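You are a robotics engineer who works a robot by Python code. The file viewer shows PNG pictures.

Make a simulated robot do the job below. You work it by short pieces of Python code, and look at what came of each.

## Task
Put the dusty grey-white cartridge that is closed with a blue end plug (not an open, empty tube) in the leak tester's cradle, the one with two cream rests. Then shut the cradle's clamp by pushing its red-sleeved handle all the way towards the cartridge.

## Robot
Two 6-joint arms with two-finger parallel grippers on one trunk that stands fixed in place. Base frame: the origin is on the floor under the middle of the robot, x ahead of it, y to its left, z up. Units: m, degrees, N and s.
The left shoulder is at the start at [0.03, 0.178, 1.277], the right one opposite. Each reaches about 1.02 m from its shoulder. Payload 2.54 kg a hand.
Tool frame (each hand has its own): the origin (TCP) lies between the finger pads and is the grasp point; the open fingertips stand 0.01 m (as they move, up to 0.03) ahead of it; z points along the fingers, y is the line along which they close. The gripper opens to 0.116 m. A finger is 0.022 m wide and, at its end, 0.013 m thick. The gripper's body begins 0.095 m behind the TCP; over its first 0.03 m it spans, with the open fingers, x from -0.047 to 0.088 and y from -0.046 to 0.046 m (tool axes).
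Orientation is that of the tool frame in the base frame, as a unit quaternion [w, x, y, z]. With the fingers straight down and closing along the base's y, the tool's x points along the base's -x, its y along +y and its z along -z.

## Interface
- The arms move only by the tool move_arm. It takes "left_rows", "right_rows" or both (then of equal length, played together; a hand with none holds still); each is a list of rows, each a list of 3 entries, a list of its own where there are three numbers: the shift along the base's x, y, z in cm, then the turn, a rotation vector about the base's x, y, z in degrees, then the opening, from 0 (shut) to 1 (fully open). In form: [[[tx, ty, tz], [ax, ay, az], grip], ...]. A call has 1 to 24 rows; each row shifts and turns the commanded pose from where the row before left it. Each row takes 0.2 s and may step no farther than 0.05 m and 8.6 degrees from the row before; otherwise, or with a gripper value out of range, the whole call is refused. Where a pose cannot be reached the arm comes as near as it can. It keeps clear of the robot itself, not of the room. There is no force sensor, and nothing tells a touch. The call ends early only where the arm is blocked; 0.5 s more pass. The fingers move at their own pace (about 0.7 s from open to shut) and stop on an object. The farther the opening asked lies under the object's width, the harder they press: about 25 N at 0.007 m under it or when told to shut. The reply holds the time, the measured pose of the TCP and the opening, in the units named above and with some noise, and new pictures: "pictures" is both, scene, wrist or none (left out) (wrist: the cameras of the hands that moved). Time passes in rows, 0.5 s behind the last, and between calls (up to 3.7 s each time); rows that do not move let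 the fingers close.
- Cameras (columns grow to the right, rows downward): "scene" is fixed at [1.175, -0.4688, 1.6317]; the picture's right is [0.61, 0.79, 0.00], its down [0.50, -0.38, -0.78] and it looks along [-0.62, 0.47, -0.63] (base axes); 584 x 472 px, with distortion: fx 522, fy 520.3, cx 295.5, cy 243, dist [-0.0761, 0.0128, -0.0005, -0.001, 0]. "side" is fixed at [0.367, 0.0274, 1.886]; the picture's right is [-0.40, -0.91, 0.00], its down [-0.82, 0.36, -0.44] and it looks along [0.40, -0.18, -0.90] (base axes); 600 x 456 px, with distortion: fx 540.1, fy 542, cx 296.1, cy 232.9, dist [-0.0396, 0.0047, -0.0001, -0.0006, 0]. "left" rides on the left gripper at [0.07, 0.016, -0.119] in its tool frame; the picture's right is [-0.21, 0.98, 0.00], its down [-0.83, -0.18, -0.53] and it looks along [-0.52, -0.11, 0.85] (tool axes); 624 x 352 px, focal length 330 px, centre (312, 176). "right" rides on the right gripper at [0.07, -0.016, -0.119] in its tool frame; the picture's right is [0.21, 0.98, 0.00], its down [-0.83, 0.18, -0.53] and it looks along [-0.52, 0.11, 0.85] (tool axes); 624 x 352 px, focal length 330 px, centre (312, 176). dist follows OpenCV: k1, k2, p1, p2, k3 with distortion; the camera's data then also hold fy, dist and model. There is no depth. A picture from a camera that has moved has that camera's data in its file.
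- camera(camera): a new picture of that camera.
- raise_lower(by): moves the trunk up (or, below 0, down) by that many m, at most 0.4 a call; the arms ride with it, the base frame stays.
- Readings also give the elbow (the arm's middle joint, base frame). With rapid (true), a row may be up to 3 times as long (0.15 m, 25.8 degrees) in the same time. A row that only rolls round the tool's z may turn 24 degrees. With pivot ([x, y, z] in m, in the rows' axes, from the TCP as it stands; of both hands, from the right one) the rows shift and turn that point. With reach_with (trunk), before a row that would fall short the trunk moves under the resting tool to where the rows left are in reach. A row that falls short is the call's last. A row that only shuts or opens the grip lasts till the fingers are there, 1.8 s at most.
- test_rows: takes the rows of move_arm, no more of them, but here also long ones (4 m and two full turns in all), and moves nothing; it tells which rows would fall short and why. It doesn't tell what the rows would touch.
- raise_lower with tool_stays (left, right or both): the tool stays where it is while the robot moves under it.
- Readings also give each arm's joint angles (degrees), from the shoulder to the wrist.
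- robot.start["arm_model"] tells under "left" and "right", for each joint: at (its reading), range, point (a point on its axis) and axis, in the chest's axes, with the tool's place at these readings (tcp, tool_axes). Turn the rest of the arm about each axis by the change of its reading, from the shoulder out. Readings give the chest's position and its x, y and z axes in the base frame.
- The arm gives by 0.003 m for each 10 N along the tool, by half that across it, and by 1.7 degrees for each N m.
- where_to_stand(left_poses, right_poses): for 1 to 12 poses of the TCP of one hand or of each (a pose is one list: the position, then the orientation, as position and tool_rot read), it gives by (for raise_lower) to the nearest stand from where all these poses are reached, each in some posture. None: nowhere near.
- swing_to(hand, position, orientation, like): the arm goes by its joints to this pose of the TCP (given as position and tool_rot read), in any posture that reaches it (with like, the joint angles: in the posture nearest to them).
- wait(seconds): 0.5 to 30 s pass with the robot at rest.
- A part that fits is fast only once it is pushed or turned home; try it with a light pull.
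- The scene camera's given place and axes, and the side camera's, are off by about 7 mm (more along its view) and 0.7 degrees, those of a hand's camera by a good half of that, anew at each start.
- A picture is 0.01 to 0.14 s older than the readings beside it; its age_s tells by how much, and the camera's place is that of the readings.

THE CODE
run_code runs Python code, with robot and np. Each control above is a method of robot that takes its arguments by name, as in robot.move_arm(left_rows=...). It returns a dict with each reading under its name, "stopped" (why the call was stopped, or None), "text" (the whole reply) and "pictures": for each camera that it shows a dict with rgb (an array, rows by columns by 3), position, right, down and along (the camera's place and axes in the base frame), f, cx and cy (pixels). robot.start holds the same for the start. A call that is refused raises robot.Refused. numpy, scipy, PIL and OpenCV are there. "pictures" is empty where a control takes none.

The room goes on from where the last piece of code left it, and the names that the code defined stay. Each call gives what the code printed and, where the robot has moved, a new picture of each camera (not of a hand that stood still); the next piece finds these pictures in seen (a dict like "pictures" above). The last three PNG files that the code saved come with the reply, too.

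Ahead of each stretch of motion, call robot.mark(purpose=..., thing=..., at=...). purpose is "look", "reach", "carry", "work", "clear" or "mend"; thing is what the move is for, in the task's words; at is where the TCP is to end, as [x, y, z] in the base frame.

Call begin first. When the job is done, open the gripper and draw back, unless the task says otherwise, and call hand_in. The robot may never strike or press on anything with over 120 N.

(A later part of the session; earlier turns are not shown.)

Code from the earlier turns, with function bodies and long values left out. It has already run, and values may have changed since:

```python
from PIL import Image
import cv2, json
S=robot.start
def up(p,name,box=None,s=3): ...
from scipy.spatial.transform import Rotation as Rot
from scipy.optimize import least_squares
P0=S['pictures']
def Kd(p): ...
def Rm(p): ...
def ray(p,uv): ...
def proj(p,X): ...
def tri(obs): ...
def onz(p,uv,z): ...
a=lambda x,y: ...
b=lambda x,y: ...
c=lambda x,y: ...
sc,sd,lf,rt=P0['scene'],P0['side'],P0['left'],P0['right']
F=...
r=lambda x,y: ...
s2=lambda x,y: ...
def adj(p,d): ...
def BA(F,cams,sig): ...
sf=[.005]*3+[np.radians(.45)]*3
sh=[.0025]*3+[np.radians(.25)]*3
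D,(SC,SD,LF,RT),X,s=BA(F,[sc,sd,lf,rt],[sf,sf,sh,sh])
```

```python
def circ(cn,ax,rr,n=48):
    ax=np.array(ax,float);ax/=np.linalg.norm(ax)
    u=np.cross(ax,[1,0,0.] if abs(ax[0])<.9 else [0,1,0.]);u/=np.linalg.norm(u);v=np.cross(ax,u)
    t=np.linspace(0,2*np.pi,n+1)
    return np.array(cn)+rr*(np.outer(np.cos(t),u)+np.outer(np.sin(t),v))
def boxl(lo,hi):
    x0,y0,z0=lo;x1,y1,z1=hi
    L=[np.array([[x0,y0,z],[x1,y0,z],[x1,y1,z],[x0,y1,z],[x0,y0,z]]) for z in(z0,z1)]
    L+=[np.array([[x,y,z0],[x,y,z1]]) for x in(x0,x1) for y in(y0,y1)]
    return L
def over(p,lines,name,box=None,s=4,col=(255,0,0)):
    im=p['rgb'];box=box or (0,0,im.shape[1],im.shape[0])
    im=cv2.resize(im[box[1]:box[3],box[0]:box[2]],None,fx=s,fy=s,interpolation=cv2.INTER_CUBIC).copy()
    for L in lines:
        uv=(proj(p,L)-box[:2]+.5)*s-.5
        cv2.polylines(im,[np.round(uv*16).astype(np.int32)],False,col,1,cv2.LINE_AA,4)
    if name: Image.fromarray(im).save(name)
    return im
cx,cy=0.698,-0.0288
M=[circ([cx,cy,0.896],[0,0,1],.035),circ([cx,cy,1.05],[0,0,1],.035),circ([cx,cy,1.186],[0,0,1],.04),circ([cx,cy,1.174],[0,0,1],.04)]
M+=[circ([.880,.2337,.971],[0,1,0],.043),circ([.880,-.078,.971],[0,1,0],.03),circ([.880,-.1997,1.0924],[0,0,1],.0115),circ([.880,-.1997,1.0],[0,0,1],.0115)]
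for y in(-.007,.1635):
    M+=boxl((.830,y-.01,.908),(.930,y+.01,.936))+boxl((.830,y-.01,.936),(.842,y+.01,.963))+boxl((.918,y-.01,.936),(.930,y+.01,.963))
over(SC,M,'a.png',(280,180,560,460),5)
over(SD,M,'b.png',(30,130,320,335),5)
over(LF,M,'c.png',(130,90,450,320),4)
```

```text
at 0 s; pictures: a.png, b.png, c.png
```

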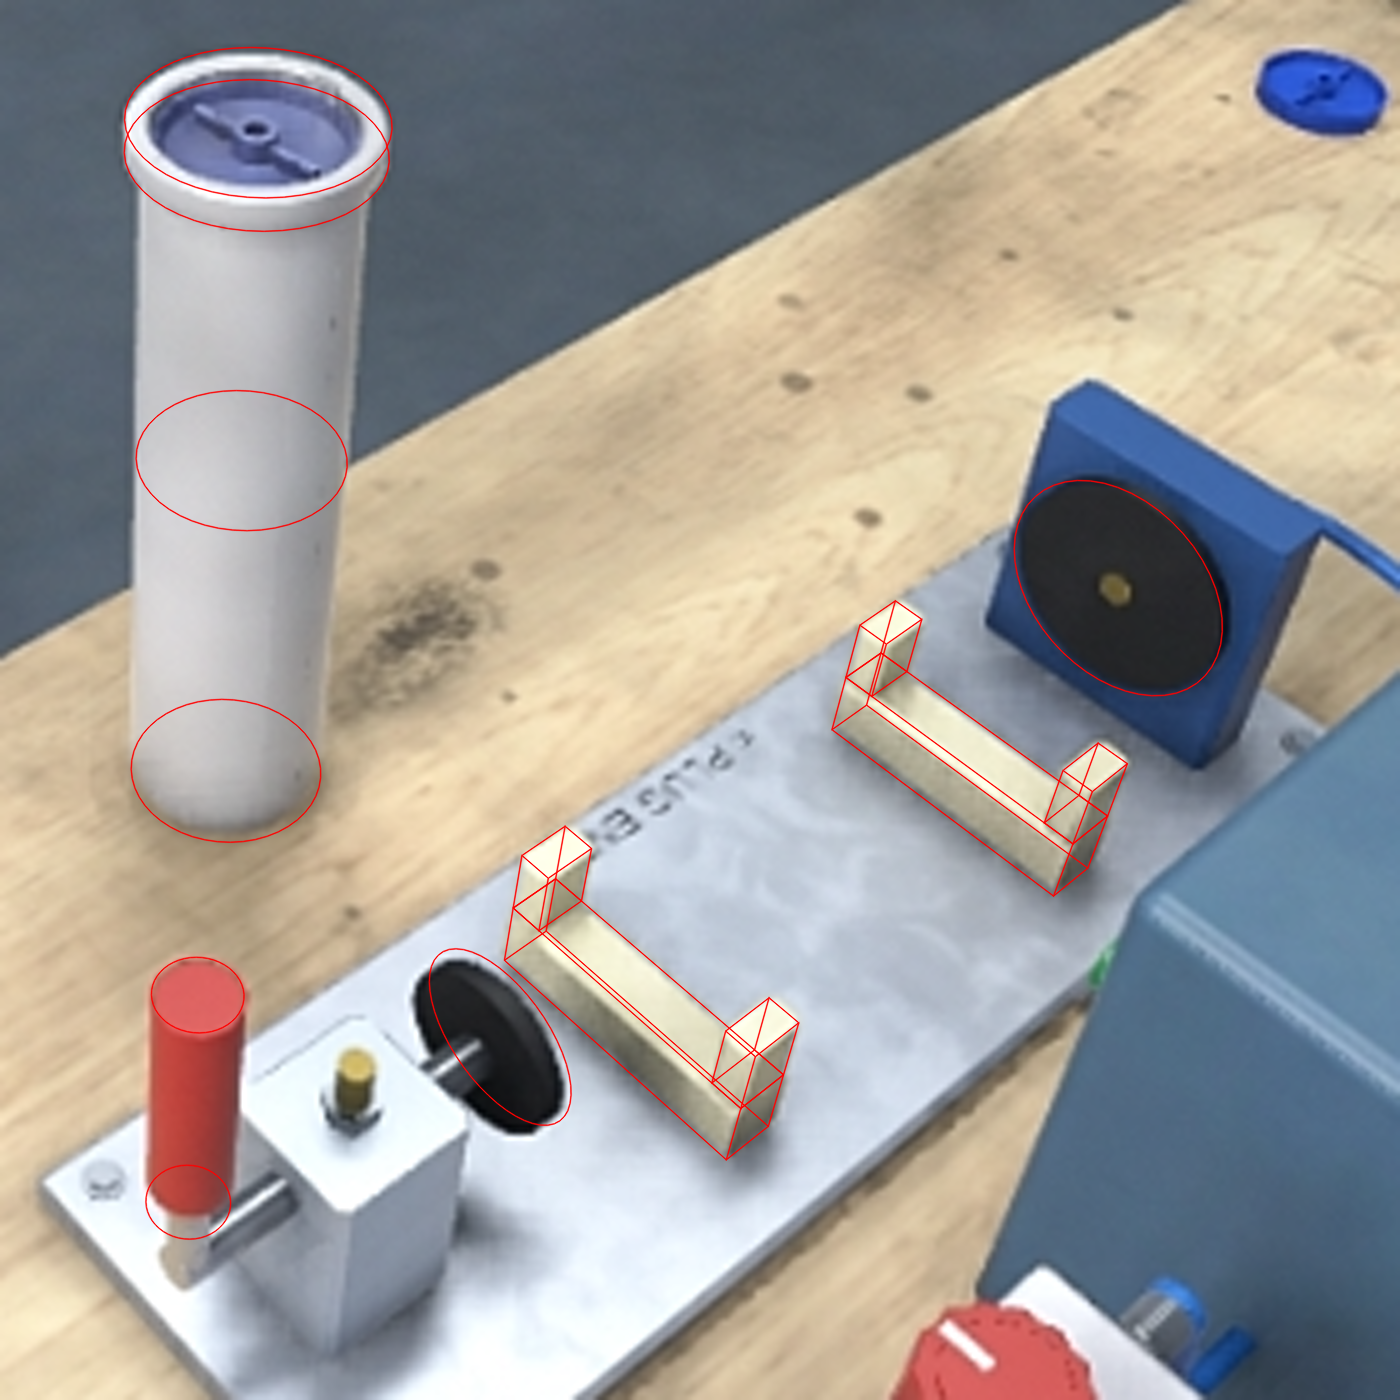

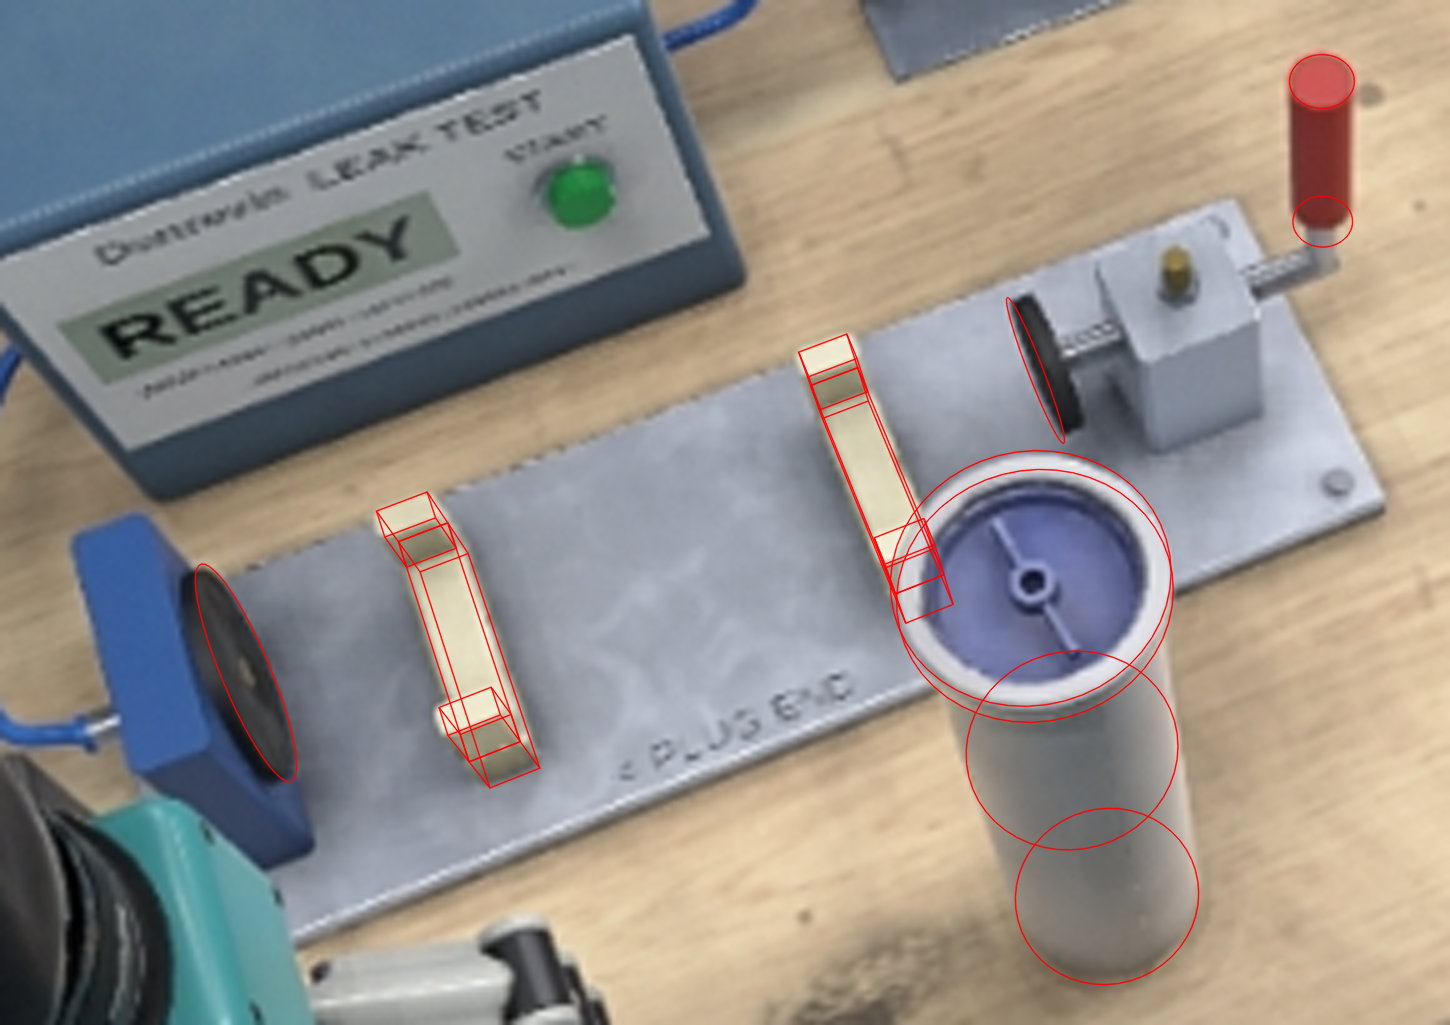

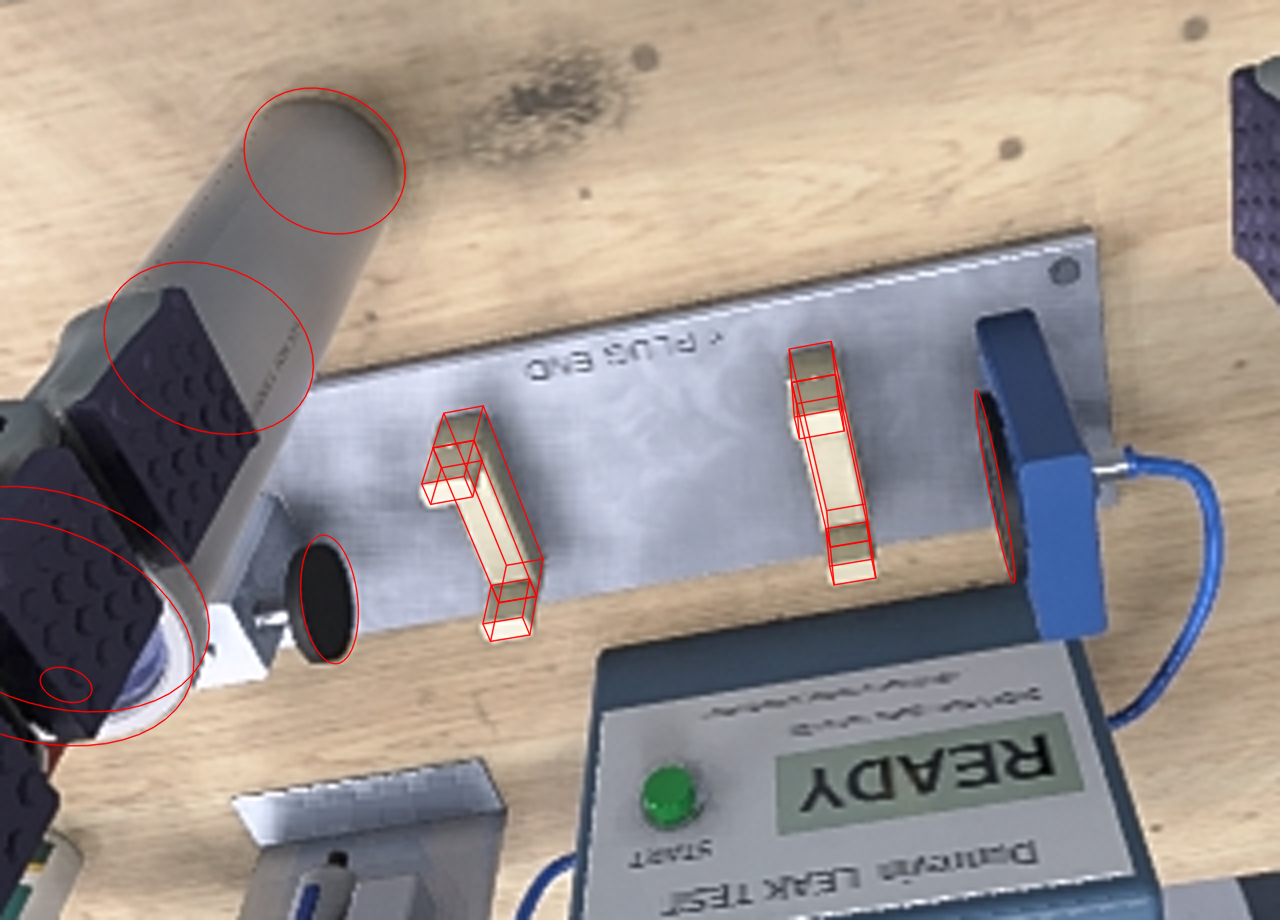

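```python
def q2R(q): return Rot.from_quat([q[1],q[2],q[3],q[0]])
def R2q(R):
    q=R.as_quat();return [float(q[3]),float(q[0]),float(q[1]),float(q[2])]
def frame(a,e,al):
    a=np.array(a,float);e=np.array(e,float);al=np.radians(al)
    z=np.cos(al)*a-np.sin(al)*e;x=-np.cos(al)*e-np.sin(al)*a
    return Rot.from_matrix(np.c_[x,np.cross(z,x),z])
hd=lambda t:[np.cos(np.radians(t)),np.sin(np.radians(t)),0]
tl=lambda f:[np.sin(np.radians(f)),0,-np.cos(np.radians(f))]
def ik(p,R,side=1,dz=0):
    M=R.as_matrix();W=np.array(p)-.245*M[:,2]-np.array([.031,.178*side,1.2775+dz])
    q1=np.arctan2(W[1],W[0]);rr=np.hypot(W[0],W[1])-.1;d=np.hypot(rr,W[2]);l1,l2=.3536,.3264
    if d>l1+l2: return None
    t=np.arctan2(rr,W[2]);q2=t-np.arccos((l1*l1+d*d-l2*l2)/(2*l1*d));q4=t+np.arccos((l2*l2+d*d-l1*l1)/(2*l2*d))
    L=(Rot.from_rotvec([0,0,-q1])*R*Rot.from_matrix(np.array([[0,0,1],[0,1,0],[-1,0,0.]])).inv())
    e=L.as_euler('XYX',degrees=True)
    return np.round(np.r_[np.degrees([q1,q2,q4]),e],0)
G=np.array([.698,-.0288,1.04]);PL=np.array([.880,.080,.970])
for al in(20,25,30):
  for dz in(0,-.1,-.15):
    Rg=frame(hd(-17),[0,0,1],al);z=Rg.as_matrix()[:,2]
    print(al,dz,'pre',ik(G-.09*z,Rg,1,dz),'g',ik(G,Rg,1,dz),'pl',[ik(PL,frame(tl(f),[0,1,0],al),1,dz) for f in(28,35)],'push',ik([.881,-.22,1.05],frame(hd(0),[0,0,1],40),-1,dz))
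al=25
Rg=frame(hd(-17),[0,0,1],al);Rp=frame(tl(32),[0,1,0],al);Rh=frame(hd(0),[0,0,1],40)
z=Rg.as_matrix()[:,2]
w=robot.where_to_stand(left_poses=[list(map(float,G-.09*z))+R2q(Rg),list(map(float,G))+R2q(Rg),list(map(float,PL))+R2q(Rp)],right_poses=[[.881,-.22,1.05]+R2q(Rh)])
print(w['text'])
```

```text
20 0 pre [-17.  55. 181.   1.  20.  -1.] g [-17.  62. 170.   1.  20.  -1.] pl [array([ -1.,  83., 117., -22.,  63., -81.]), array([ -1.,  79., 124., -23.,  57., -78.])] push [ -4.  65. 132.   4.  40.  -6.]
20 -0.1 pre [-17.  34. 165.   1.  20.  -1.] g [-17.  45. 159.   1.  20.  -1.] pl [array([ -1.,  72., 111., -22.,  63., -81.]), array([ -1.,  68., 118., -23.,  57., -78.])] push [ -4.  55. 122.   4.  40.  -6.]
20 -0.15 pre [-17.  24. 155.   1.  20.  -1.] g [-17.  37. 151.   1.  20.  -1.] pl [array([ -1.,  68., 106., -22.,  63., -81.]), array([ -1.,  63., 113., -23.,  57., -78.])] push [ -4.  50. 117.   4.  40.  -6.]
25 0 pre [-17.  50. 175.   1.  25.  -1.] g [-17.  59. 167.   1.  25.  -1.] pl [array([  0.,  85., 116., -28.,  65., -77.]), array([  0.,  81., 123., -30.,  59., -73.])] push [ -4.  65. 132.   4.  40.  -6.]
25 -0.1 pre [-17.  30. 158.   1.  25.  -1.] g [-17.  42. 155.   1.  25.  -1.] pl [array([  0.,  73., 110., -28.,  65., -77.]), array([  0.,  70., 117., -30.,  59., -73.])] push [ -4.  55. 122.   4.  40.  -6.]
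25 -0.15 pre [-17.  20. 148.   1.  25.  -1.] g [-17.  35. 147.   1.  25.  -1.] pl [array([  0.,  69., 106., -28.,  65., -77.]), array([  0.,  65., 113., -30.,  59., -73.])] push [ -4.  50. 117.   4.  40.  -6.]
30 0 pre [-17.  45. 170.   1.  30.  -1.] g [-17.  56. 163.   1.  30.  -1.] pl [array([  2.,  87., 115., -34.,  67., -73.]), array([  2.,  84., 122., -36.,  61., -69.])] push [ -4.  65. 132.   4.  40.  -6.]
30 -0.1 pre [-17.  26. 152.   1.  30.  -1.] g [-17.  40. 151.   1.  30.  -1.] pl [array([  2.,  75., 110., -34.,  67., -73.]), array([  2.,  72., 116., -36.,  61., -69.])] push [ -4.  55. 122.   4.  40.  -6.]
30 -0.15 pre [-17.  18. 142.   1.  30.  -1.] g [-17.  33. 143.   1.  30.  -1.] pl [array([  2.,  71., 105., -34.,  67., -73.]), array([  2.,  67., 112., -36.,  61., -69.])] push [ -4.  50. 117.   4.  40.  -6.]
by: -0.1
at 0 s; pictures: scene, side
```

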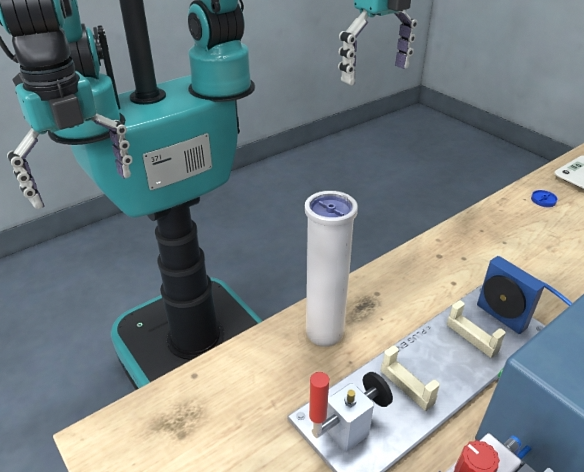

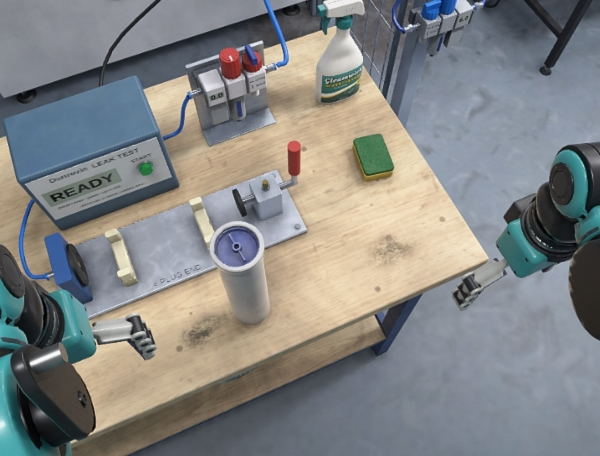

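```python
from scipy.spatial.transform import Slerp
def pose(rd,h): return np.array(rd[h+'_position'],float),q2R(rd[h+'_tool_rot'])
def rows_from(p0,R0,ps,Rs,gs):
    out=[];p,R=np.array(p0,float),R0
    for q,Q,g in zip(ps,Rs,gs):
        out.append([[float(v) for v in (np.array(q)-p)*100],[float(v) for v in np.degrees((Q*R.inv()).as_rotvec())],float(g)]);p,R=np.array(q),Q
    return out
def ease(n,k=.25):
    t=(np.arange(n)+.5)/n;v=np.minimum(1,np.minimum(t,1-t)/k+.15);return np.cumsum(v)/v.sum()
def bez(pts,t):
    pts=[np.array(p,float) for p in pts]
    while len(pts)>1: pts=[(1-t)*u+t*v for u,v in zip(pts[:-1],pts[1:])]
    return pts[0]
def slerp(A,B,t): return Rot.from_rotvec((B*A.inv()).as_rotvec()*t)*A
def mx(rows): return max(np.linalg.norm(r[0]) for r in rows),max(np.linalg.norm(r[1]) for r in rows)
robot.mark(purpose='reach',thing='the grey-white cartridge with the blue end plug',at=[float(v) for v in G])
rd=robot.raise_lower(by=-0.12);print(rd['text'])
p0,R0=pose(rd,'left')
pre=G-.09*z
T=ease(13)
ps=[bez([p0,[.575,.03,1.13],pre],t) for t in T];Rs=[slerp(R0,Rg,t) for t in T]
rows=rows_from(p0,R0,ps,Rs,[1]*len(T));print(mx(rows))
t=robot.test_rows(left_rows=rows);print(t['text'])
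for p,R in zip(ps,Rs): print(p,ik(p,R,1,-.12))
```

```text
time_s: 2.0
left_position: [0.5674, 0.1809, 1.1936]
left_tool_rot: [-0.001, 0.001, 1.0, 0.0]
left_opening: 0.1159
left_joint angles: [0.2, 18.4, 0.0, 99.2, 0.0, 89.9, -0.3]
left_elbow: [0.1394, 0.1801, 1.4915]
right_position: [0.4875, -0.3211, 1.1163]
right_tool_rot: [-0.001, 0.0, 1.0, 0.0]
right_opening: 0.1161
right_joint angles: [17.4, 13.3, 0.0, 115.0, 0.0, 89.9, -17.3]
right_elbow: [0.1061, -0.2016, 1.5045]
trunk travel left (down, up): [-0.205, 0.335]
chest position: [0.0027, -0.0012, 1.156]
chest axes: [[1.0, 0.0, -0.0025], [0.0, 1.0, 0.0003], [0.0025, -0.0003, 1.0]]
(np.float64(2.633331099162923), np.float64(6.282967517611916))
every row is in reach
[0.5679 0.1724 1.19  ] [ -0.  18. 100.  -0.  88.   0.]
[0.569  0.1559 1.1828] [ -2.  16. 103.  -1.  85.  -1.]
[0.5711 0.1324 1.1721] [ -4.  13. 106.  -1.  79.  -2.]
[0.5741 0.1089 1.1606] [ -7.  11. 110.  -1.  73.  -2.]
[0.5777 0.0874 1.1494] [ -9.  10. 114.  -1.  67.  -3.]
[0.582  0.068  1.1384] [-11.   9. 118.  -1.  61.  -4.]
[0.5869 0.0505 1.1275] [-13.   9. 123.   0.  54.  -4.]
[0.5925 0.0351 1.1169] [-15.  10. 129.   1.  48.  -5.]
[0.5987 0.0218 1.1065] [-16.  13. 135.   2.  42.  -5.]
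[0.6056 0.0105 1.0963] [-17.  16. 142.   2.  36.  -4.]
[0.6126 0.0019 1.087 ] [-17.  21. 148.   2.  31.  -3.]
[ 0.6175 -0.0029  1.081 ] [-17.  24. 152.   1.  27.  -2.]
[ 0.62  -0.005  1.078] [-17.  26. 154.   1.  25.  -1.]
at 2 s; pictures: scene, right, left, side
```

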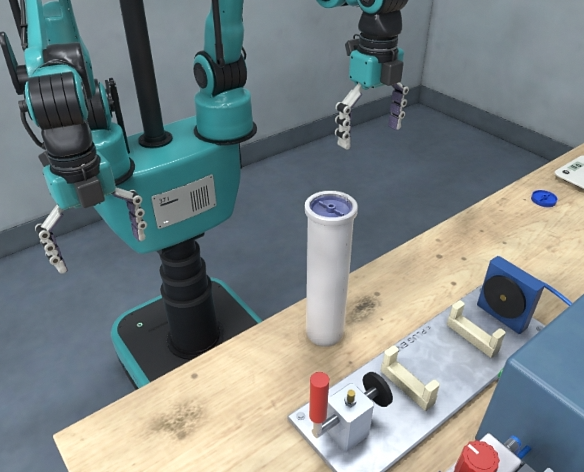

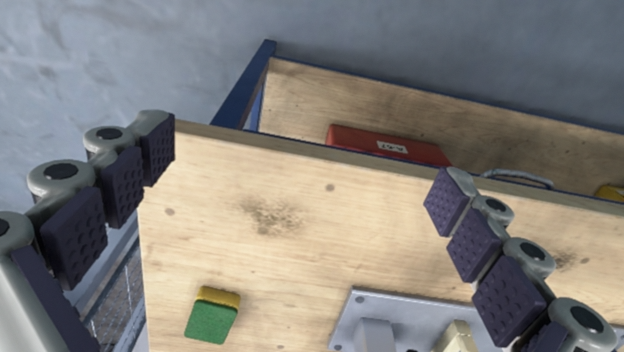

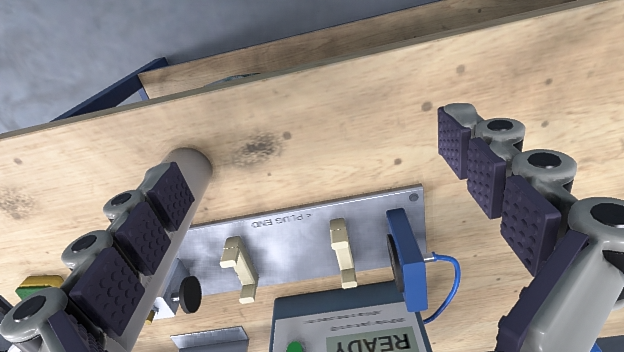

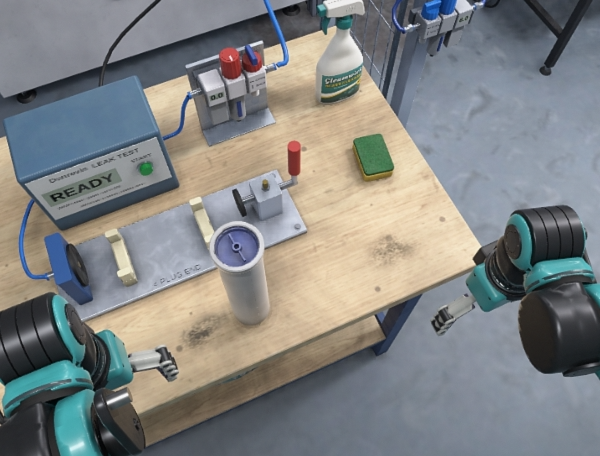

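```python
P1=dict(seen)
rd=robot.move_arm(left_rows=rows,pictures='both');print(rd['text'])
P2=rd['pictures']
cmdL=(ps[-1],Rs[-1])
p,R=pose(rd,'left');print(p-cmdL[0],np.degrees((R*cmdL[1].inv()).as_rotvec()))
# hand camera correction carried in the camera's frame
def corr(p,p_ref,d):
    Rr=Rm(p).T@Rm(p_ref)
    return adj(p,np.r_[Rr@d[:3],Rr@d[3:]])
L2=corr(P2['left'],lf,D[2])
Mc=[circ([cx,cy,zz],[0,0,1],.0355) for zz in(.9,.95,1.0,1.04,1.08,1.12,1.17)]
over(L2,Mc,'a.png',None,2)
```

```text
time_s: 5.8
left_position: [0.6197, -0.0074, 1.0774]
left_tool_rot: [0.53, 0.125, 0.835, -0.08]
left_opening: 0.1159
left_joint angles: [-17.5, 25.0, 0.0, 153.9, -0.8, 25.1, 0.9]
left_elbow: [0.1718, 0.1338, 1.4767]
right_position: [0.4881, -0.3212, 1.1149]
right_tool_rot: [-0.001, 0.0, 1.0, 0.001]
right_opening: 0.1161
right_joint angles: [17.3, 13.4, 0.0, 115.1, 0.0, 90.0, -17.3]
right_elbow: [0.1073, -0.203, 1.4998]
left joints allow a turn about the tool's z of: [170.0, -170.0]
trunk travel left (down, up): [-0.205, 0.335]
chest position: [0.0027, -0.0017, 1.156]
chest axes: [[1.0, 0.0, -0.0025], [0.0, 1.0, 0.0007], [0.0025, -0.0007, 1.0]]
[-0.0003 -0.0024 -0.0006] [-0.0071  0.192  -0.0681]
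at 6 s; pictures: scene, left, side, a.png
```

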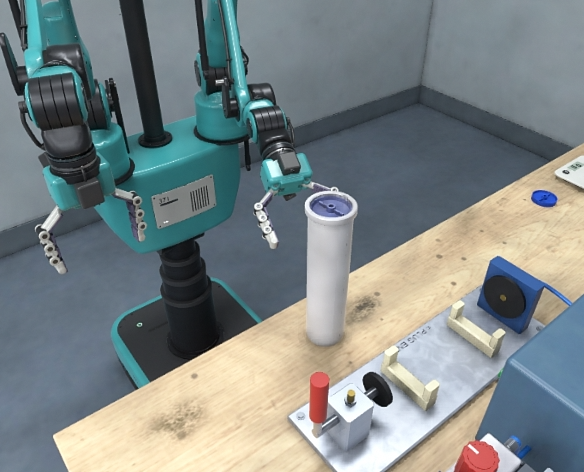

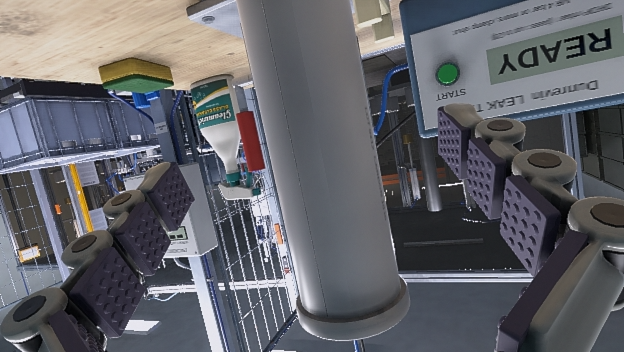

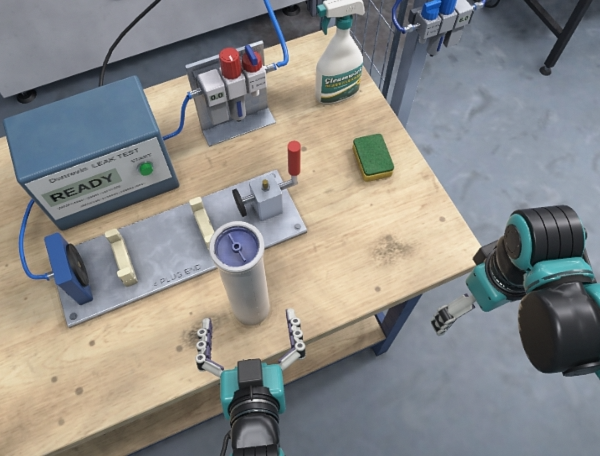

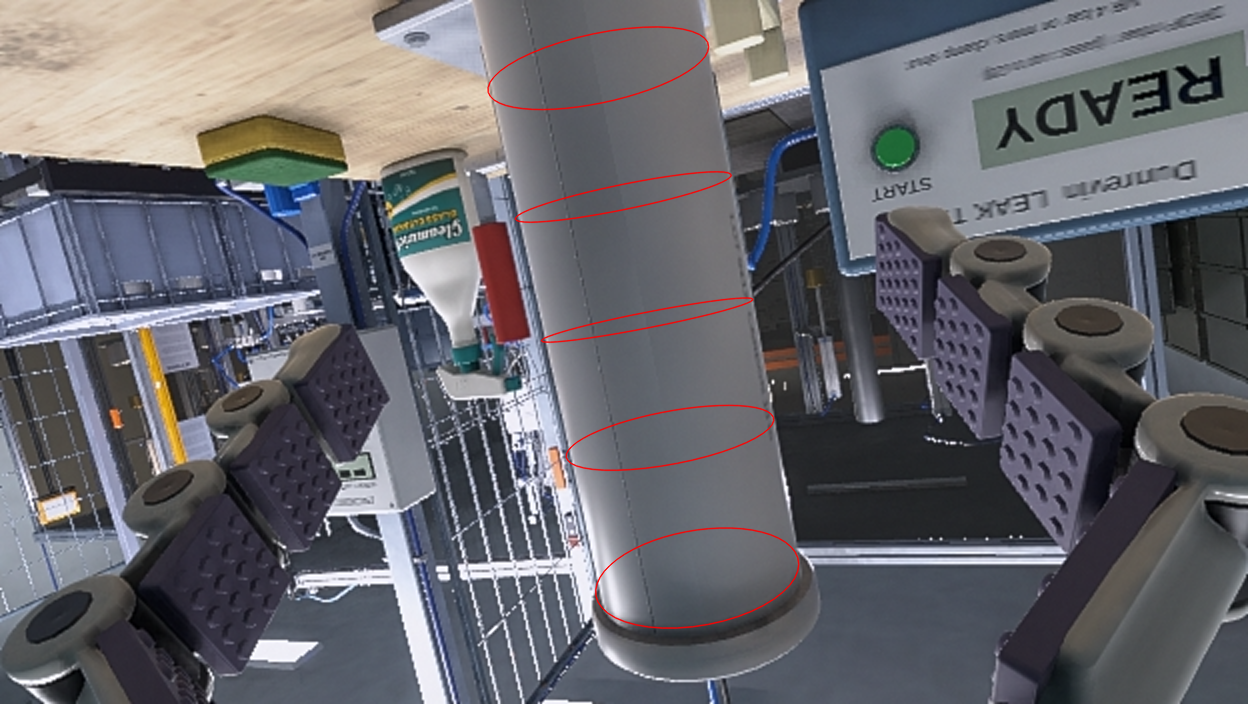

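```python
rc=robot.camera(camera='left');print(rc['text'])
p0,R0=pose(rd,'left')
T=ease(6,.35)
start=cmdL[0]+np.array([0,-.001,0])
ps=[start+(G-start)*t for t in T];Rs=[Rg]*len(T)
rows=rows_from(start,Rg,ps,Rs,[1]*len(T));print(mx(rows))
rd=robot.move_arm(left_rows=rows);print(rd['text'])
p,R=pose(rd,'left');print(p-G,np.degrees((R*Rg.inv()).as_rotvec()))
lat=(p-G)@Rg.as_matrix()[:,1];print('lateral',lat)
if abs(lat)<.003 and not rd['stopped']:
    rd=robot.move_arm(left_rows=[[[0,0,0],[0,0,0],0]],pictures='both');print(rd['text'])
    P3=rd['pictures']
```

```text
taken
(np.float64(1.992118645277933), np.float64(0.0))
time_s: 7.3
left_position: [0.6979, -0.0287, 1.0413]
left_tool_rot: [0.53, 0.125, 0.835, -0.08]
left_opening: 0.1159
left_joint angles: [-17.3, 38.4, 0.0, 151.8, -0.4, 25.0, 0.5]
left_elbow: [0.24, 0.1118, 1.4358]
right_position: [0.4883, -0.3213, 1.1148]
right_tool_rot: [-0.001, 0.0, 1.0, 0.001]
right_opening: 0.1161
right_joint angles: [17.4, 13.3, 0.0, 115.1, 0.0, 89.9, -17.3]
right_elbow: [0.1107, -0.2, 1.4996]
left joints allow a turn about the tool's z of: [170.0, -170.0]
trunk travel left (down, up): [-0.205, 0.335]
chest position: [0.0041, 0.0002, 1.1559]
chest axes: [[1.0, 0.0, -0.003], [0.0, 1.0, 0.0009], [0.003, -0.0009, 1.0]]
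[-0.0001  0.0001  0.0013] [-0.0071  0.192  -0.0681]
lateral 6.63933051240325e-05
time_s: 8.7
left_position: [0.6976, -0.0288, 1.0399]
left_tool_rot: [0.531, 0.126, 0.834, -0.081]
left_opening: 0.0689
left_joint angles: [-17.2, 38.4, 0.0, 151.9, -0.1, 24.9, 0.3]
left_elbow: [0.2404, 0.1106, 1.4332]
right_position: [0.488, -0.3212, 1.1149]
right_tool_rot: [-0.001, 0.0, 1.0, 0.001]
right_opening: 0.1161
right_joint angles: [17.4, 13.4, 0.0, 115.1, 0.0, 89.9, -17.3]
right_elbow: [0.109, -0.2035, 1.5044]
left joints allow a turn about the tool's z of: [170.0, -170.0]
trunk travel left (down, up): [-0.205, 0.335]
chest position: [0.0036, 0.0004, 1.156]
chest axes: [[1.0, 0.0, -0.0026], [0.0, 1.0, 0.0007], [0.0026, -0.0007, 1.0]]
at 9 s; pictures: scene, left, side
```

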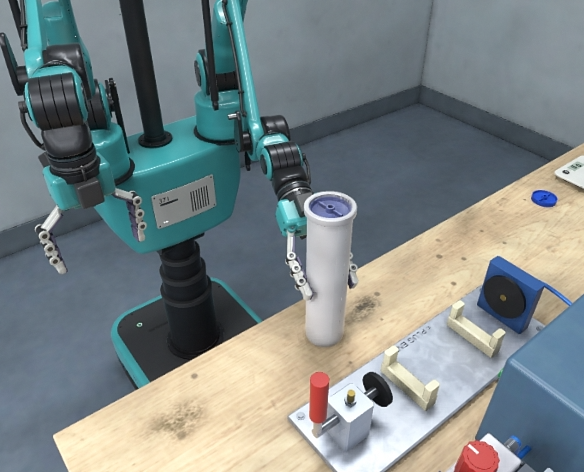

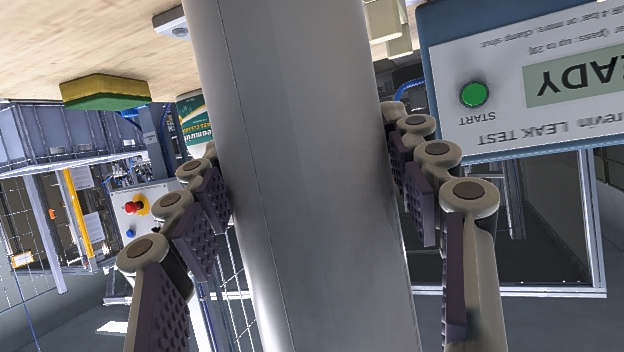

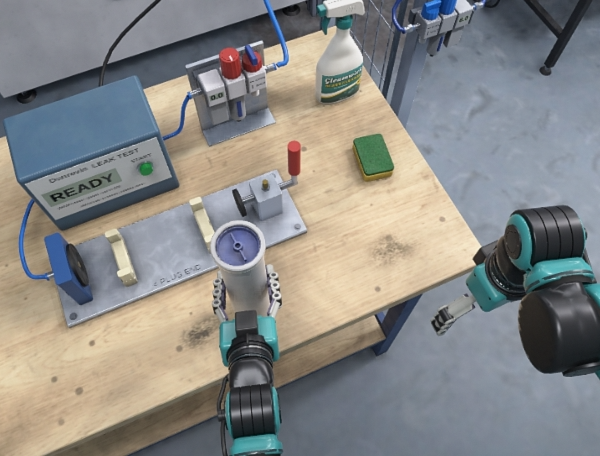

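```python
def fix(n,p):
    return {'scene':lambda:adj(p,D[0]),'side':lambda:adj(p,D[1]),'left':lambda:corr(p,lf,D[2]),'right':lambda:corr(p,rt,D[3])}[n]()
def cart(cn,ax):
    cn=np.array(cn);ax=np.array(ax,float)
    return [circ(cn+ax*s_,ax,.0355) for s_ in(-.14,-.07,0,.07)]+[circ(cn+ax*s_,ax,.0395) for s_ in(.133,.1445)]+[circ(cn+ax*.142,ax,.004)]
Mc=cart(G,[0,0,1])
over(fix('scene',seen['scene']),Mc,'a.png',(260,170,400,360),6)
over(fix('side',seen['side']),Mc,'b.png',(190,205,310,350),7)
over(fix('left',seen['left']),Mc,'c.png',None,2)
```

```text
at 9 s; pictures: a.png, b.png, c.png
```

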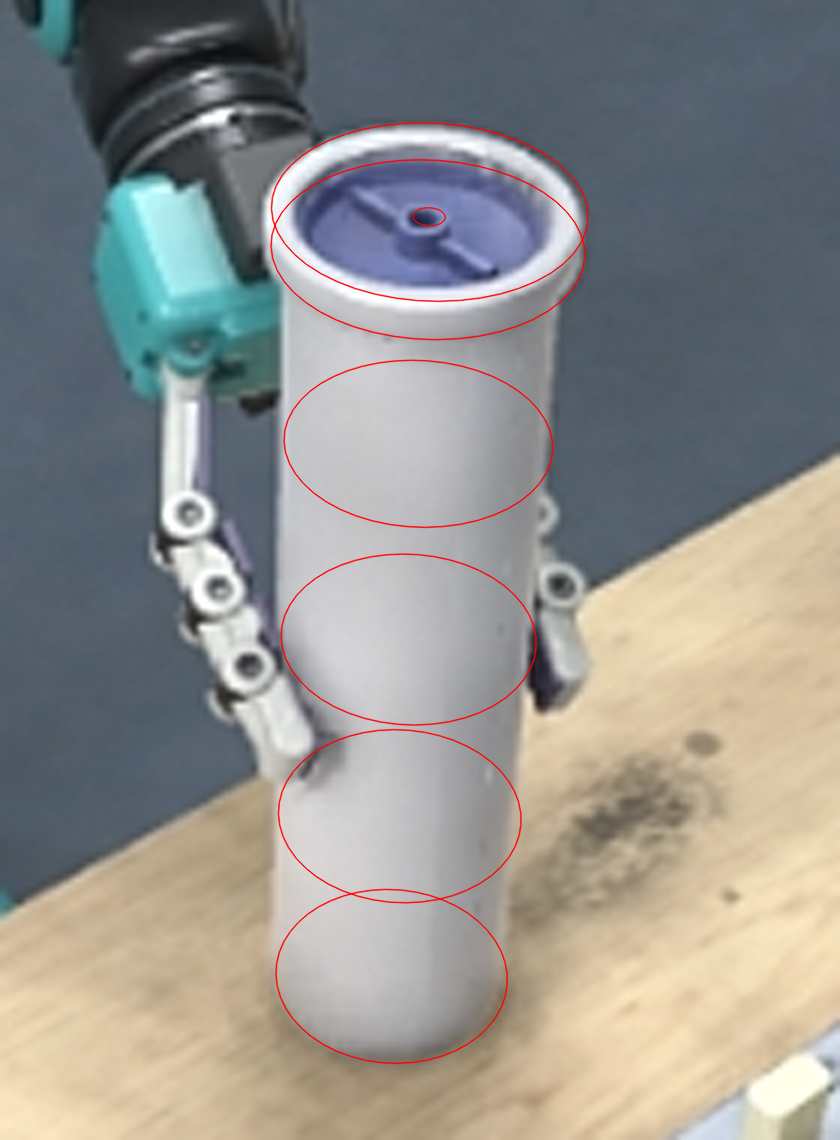

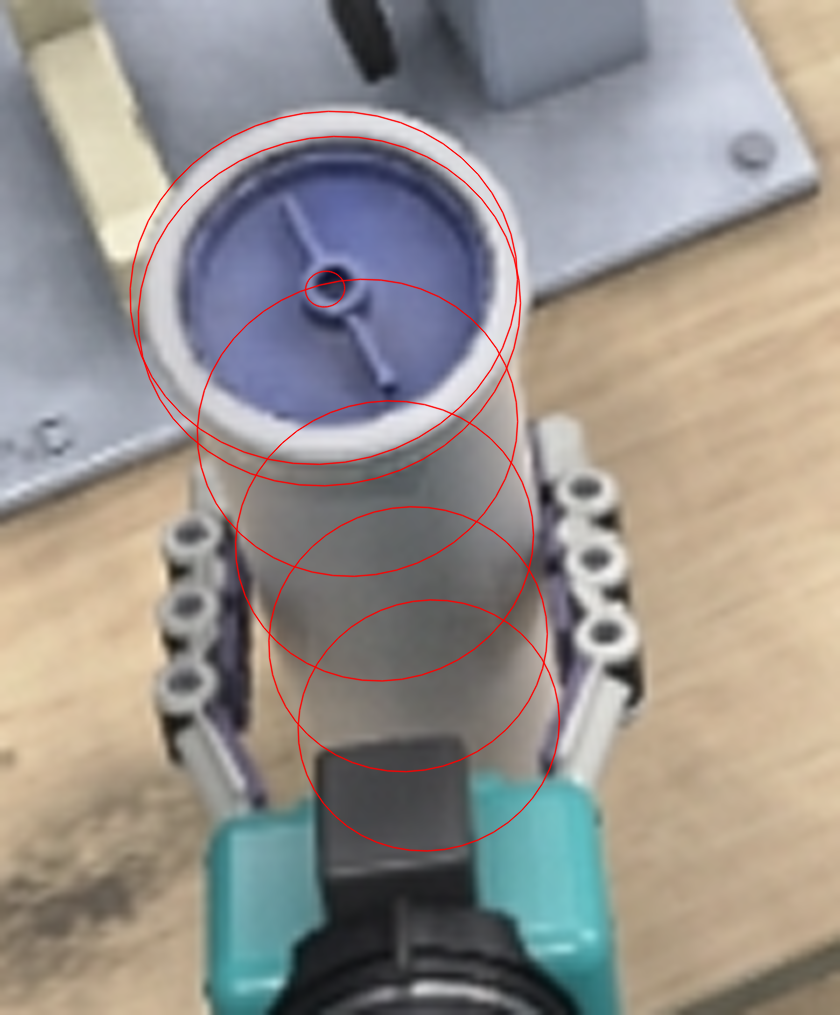

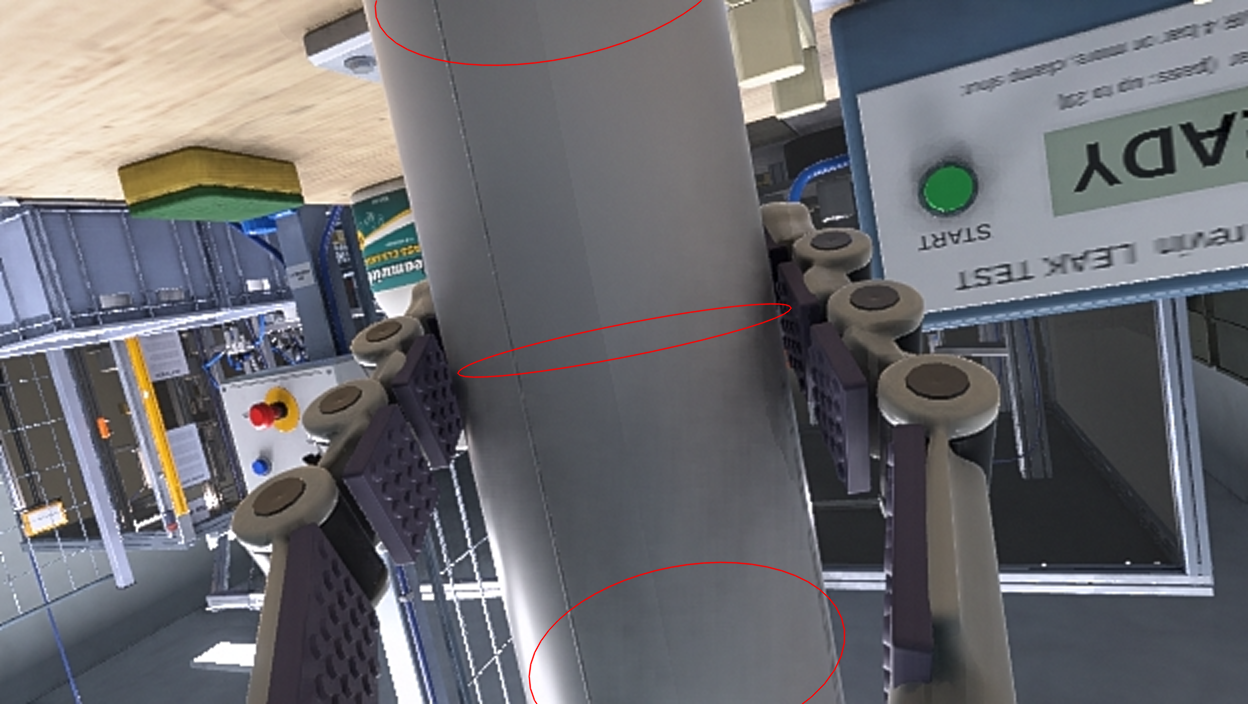

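```python
Rp=frame(tl(30),[0,1,0],al)
e_t=Rg.inv().apply([0,0,1])
HOV=np.array([.880,.080,1.035])
n=24;T=ease(n,.2)
sm=lambda t:(lambda u:u*u*(3-2*u)*.35+.65*u)(np.clip(t,0,1))
ps=[bez([G,G+[0,0,.13],[.85,.08,1.17],HOV],t) for t in T]
Rs=[slerp(Rg,Rp,sm((t-.04)/.88)) for t in T]
rows=rows_from(G,Rg,ps,Rs,[0]*n);print(mx(rows),np.degrees((Rp*Rg.inv()).magnitude()))
OB={'table':((.6,-.5,.8),(1.3,1,.896)),'plate':((.8,-.195,.89),(.96,.3,.908)),'restR':((.83,-.017,.9),(.93,.003,.963)),'restL':((.83,.153,.9),(.93,.174,.963)),
'blue':((.83,.233,.9),(.93,.268,1.021)),'clamp':((.85,-.165,.9),(.91,-.079,1.013)),'handle':((.868,-.212,.96),(.893,-.188,1.093)),'tester':((.985,0,.89),(1.25,.32,1.1))}
def dist(Pn,bx):
    lo,hi=map(np.array,bx);return np.linalg.norm(np.maximum(0,np.maximum(lo-Pn,Pn-hi)),axis=1).min()
for p,R in zip(ps,Rs):
    ax=R.apply(e_t);Pn=np.vstack([circ(p+ax*s_,ax,.0395 if s_>.13 else .036,24) for s_ in np.linspace(-.144,.145,15)])
    d={k:dist(Pn,v) for k,v in OB.items()};k=sorted(d,key=d.get)[:2]
    print(p,ax,[(i,round(d[i],3)) for i in k],ik(p,R,1,-.12))
print(robot.test_rows(left_rows=rows)['text'])
```

```text
(np.float64(1.712087984290241), np.float64(7.331449203115808)) 112.80055230851633
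[ 0.6981 -0.0288  1.0448] [ 0. -0.  1.] [('table', np.float64(0.005)), ('plate', np.float64(0.066))] [-17.  38. 151.   1.  25.  -1.]
[ 0.6985 -0.0284  1.0531] [ 0. -0.  1.] [('table', np.float64(0.013)), ('plate', np.float64(0.065))] [-17.  37. 150.   1.  25.  -1.]
[ 0.7    -0.0274  1.0646] [0.0219 0.0282 0.9994] [('table', np.float64(0.023)), ('plate', np.float64(0.068))] [-17.  35. 148.   1.  26.  -4.]
[ 0.7032 -0.0251  1.0783] [0.0583 0.078  0.9952] [('table', np.float64(0.035)), ('plate', np.float64(0.074))] [-17.  33. 144.   2.  27.  -8.]
[ 0.7084 -0.0214  1.0922] [0.1014 0.143  0.9845] [('table', np.float64(0.048)), ('plate', np.float64(0.08))] [-17.  31. 140.   2.  29. -13.]
[ 0.7152 -0.0167  1.1042] [0.1443 0.2157 0.9657] [('table', np.float64(0.06)), ('plate', np.float64(0.087))] [-16.  30. 136.   2.  31. -18.]
[ 0.7234 -0.011   1.1143] [0.1848 0.2948 0.9375] [('table', np.float64(0.071)), ('plate', np.float64(0.093))] [-15.  29. 132.   1.  33. -23.]
[ 0.7327 -0.0046  1.1226] [0.2206 0.3782 0.8991] [('table', np.float64(0.081)), ('plate', np.float64(0.099))] [-15.  29. 129.  -0.  35. -28.]
[0.743  0.0024 1.129 ] [0.2497 0.4639 0.85  ] [('table', np.float64(0.092)), ('restR', np.float64(0.102))] [-13.  29. 125.  -2.  38. -32.]
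[0.754  0.0099 1.1335] [0.2704 0.5492 0.7907] [('clamp', np.float64(0.097)), ('table', np.float64(0.102))] [-12.  30. 122.  -4.  40. -36.]
[0.7657 0.0177 1.1361] [0.2816 0.6318 0.7222] [('clamp', np.float64(0.089)), ('restR', np.float64(0.101))] [-11.  32. 119.  -7.  43. -40.]
[0.7777 0.0256 1.1369] [0.2825 0.7091 0.646 ] [('clamp', np.float64(0.081)), ('restR', np.float64(0.1))] [ -9.  34. 116.  -9.  45. -44.]
[0.79   0.0335 1.1357] [0.2731 0.7791 0.5642] [('clamp', np.float64(0.072)), ('restR', np.float64(0.099))] [ -8.  36. 113. -12.  48. -49.]
[0.8023 0.0413 1.1327] [0.254  0.8401 0.4792] [('clamp', np.float64(0.062)), ('restR', np.float64(0.097))] [ -7.  39. 111. -14.  50. -53.]
[0.8145 0.0488 1.1278] [0.2263 0.8911 0.3934] [('clamp', np.float64(0.054)), ('restR', np.float64(0.096))] [ -5.  42. 109. -17.  53. -57.]
[0.8262 0.0558 1.121 ] [0.1916 0.9314 0.3094] [('clamp', np.float64(0.046)), ('restR', np.float64(0.094))] [ -4.  45. 107. -19.  55. -60.]
[0.8375 0.0622 1.1123] [0.1518 0.9614 0.2294] [('clamp', np.float64(0.04)), ('blue', np.float64(0.089))] [ -3.  48. 106. -22.  57. -64.]
[0.848  0.0679 1.1017] [0.1091 0.9818 0.1554] [('clamp', np.float64(0.034)), ('blue', np.float64(0.066))] [ -2.  52. 104. -24.  59. -68.]
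[0.8575 0.0726 1.0892] [0.0659 0.9939 0.089 ] [('clamp', np.float64(0.03)), ('blue', np.float64(0.044))] [ -1.  56. 103. -26.  61. -71.]
[0.866  0.0763 1.0748] [0.0242 0.9992 0.0313] [('blue', np.float64(0.022)), ('clamp', np.float64(0.025))] [ -0.  59. 103. -27.  62. -74.]
[0.8723 0.0786 1.0605] [-0.  1. -0.] [('blue', np.float64(0.009)), ('clamp', np.float64(0.018))] [  0.  62. 103. -28.  63. -76.]
[0.8764 0.0796 1.0486] [-0.  1. -0.] [('blue', np.float64(0.008)), ('clamp', np.float64(0.015))] [  0.  64. 103. -28.  63. -76.]
[0.8788 0.08   1.04  ] [-0.  1. -0.] [('blue', np.float64(0.008)), ('clamp', np.float64(0.015))] [  0.  65. 104. -28.  63. -76.]
[0.88  0.08  1.035] [-0.  1. -0.] [('blue', np.float64(0.008)), ('clamp', np.float64(0.015))] [  0.  65. 104. -28.  63. -76.]
every row is in reach
at 9 s; pictures: scene, side
```

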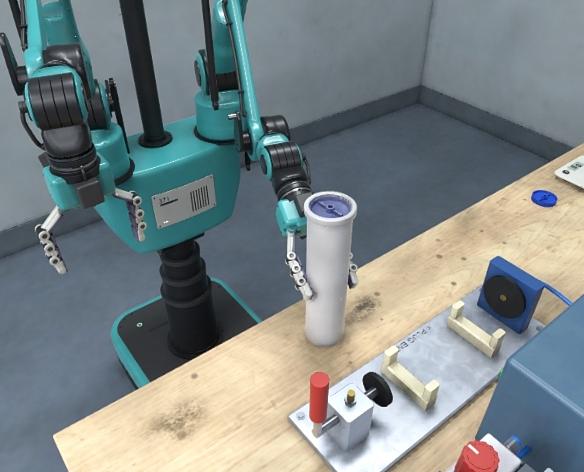

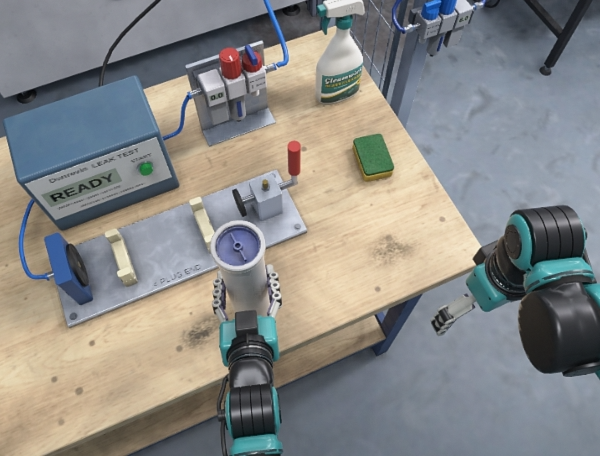

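```python
HOV=np.array([.880,.078,1.068])
robot.mark(purpose='carry',thing="the cartridge, to the leak tester's cradle",at=[.880,.079,.970])
LIFT=G+np.array([.001,.001,.04])
T=ease(3,.4)
rows=rows_from(G,Rg,[G+(LIFT-G)*t for t in T],[Rg]*3,[0]*3)
rd=robot.move_arm(left_rows=rows,pictures='both');print(rd['text'])
p,R=pose(rd,'left');print(p-LIFT,np.degrees((R*Rg.inv()).as_rotvec()))
Mc=cart(p,R.apply(e_t));Q=rd['pictures']
over(fix('scene',Q['scene']),Mc,'a.png',(260,150,400,360),5)
over(fix('side',Q['side']),Mc,'b.png',(180,185,310,350),6)
```

```text
time_s: 9.8
left_position: [0.6984, -0.0274, 1.0801]
left_tool_rot: [0.529, 0.125, 0.835, -0.08]
left_opening: 0.0689
left_joint angles: [-17.1, 32.4, 0.0, 145.6, 0.1, 25.1, 0.0]
left_elbow: [0.2076, 0.1211, 1.4562]
right_position: [0.4883, -0.3213, 1.1147]
right_tool_rot: [-0.001, 0.0, 1.0, 0.001]
right_opening: 0.1161
right_joint angles: [17.4, 13.3, 0.0, 115.1, 0.0, 89.9, -17.3]
right_elbow: [0.1112, -0.1997, 1.501]
left joints allow a turn about the tool's z of: [170.0, -170.0]
trunk travel left (down, up): [-0.205, 0.335]
chest position: [0.0041, 0.0002, 1.1559]
chest axes: [[1.0, 0.0, -0.0031], [0.0, 1.0, 0.0009], [0.0031, -0.0009, 1.0]]
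[-0.0006  0.0004  0.0001] [ 0.0072  0.2877 -0.0772]
Traceback (most recent call last):
  File "code11", line 11, in <module>
    over(fix('side',Q['side']),Mc,'b.png',(180,185,310,350),6)
                    ~^^^^^^^^
KeyError: 'side'
at 10 s; pictures: scene, left, side, a.png
```

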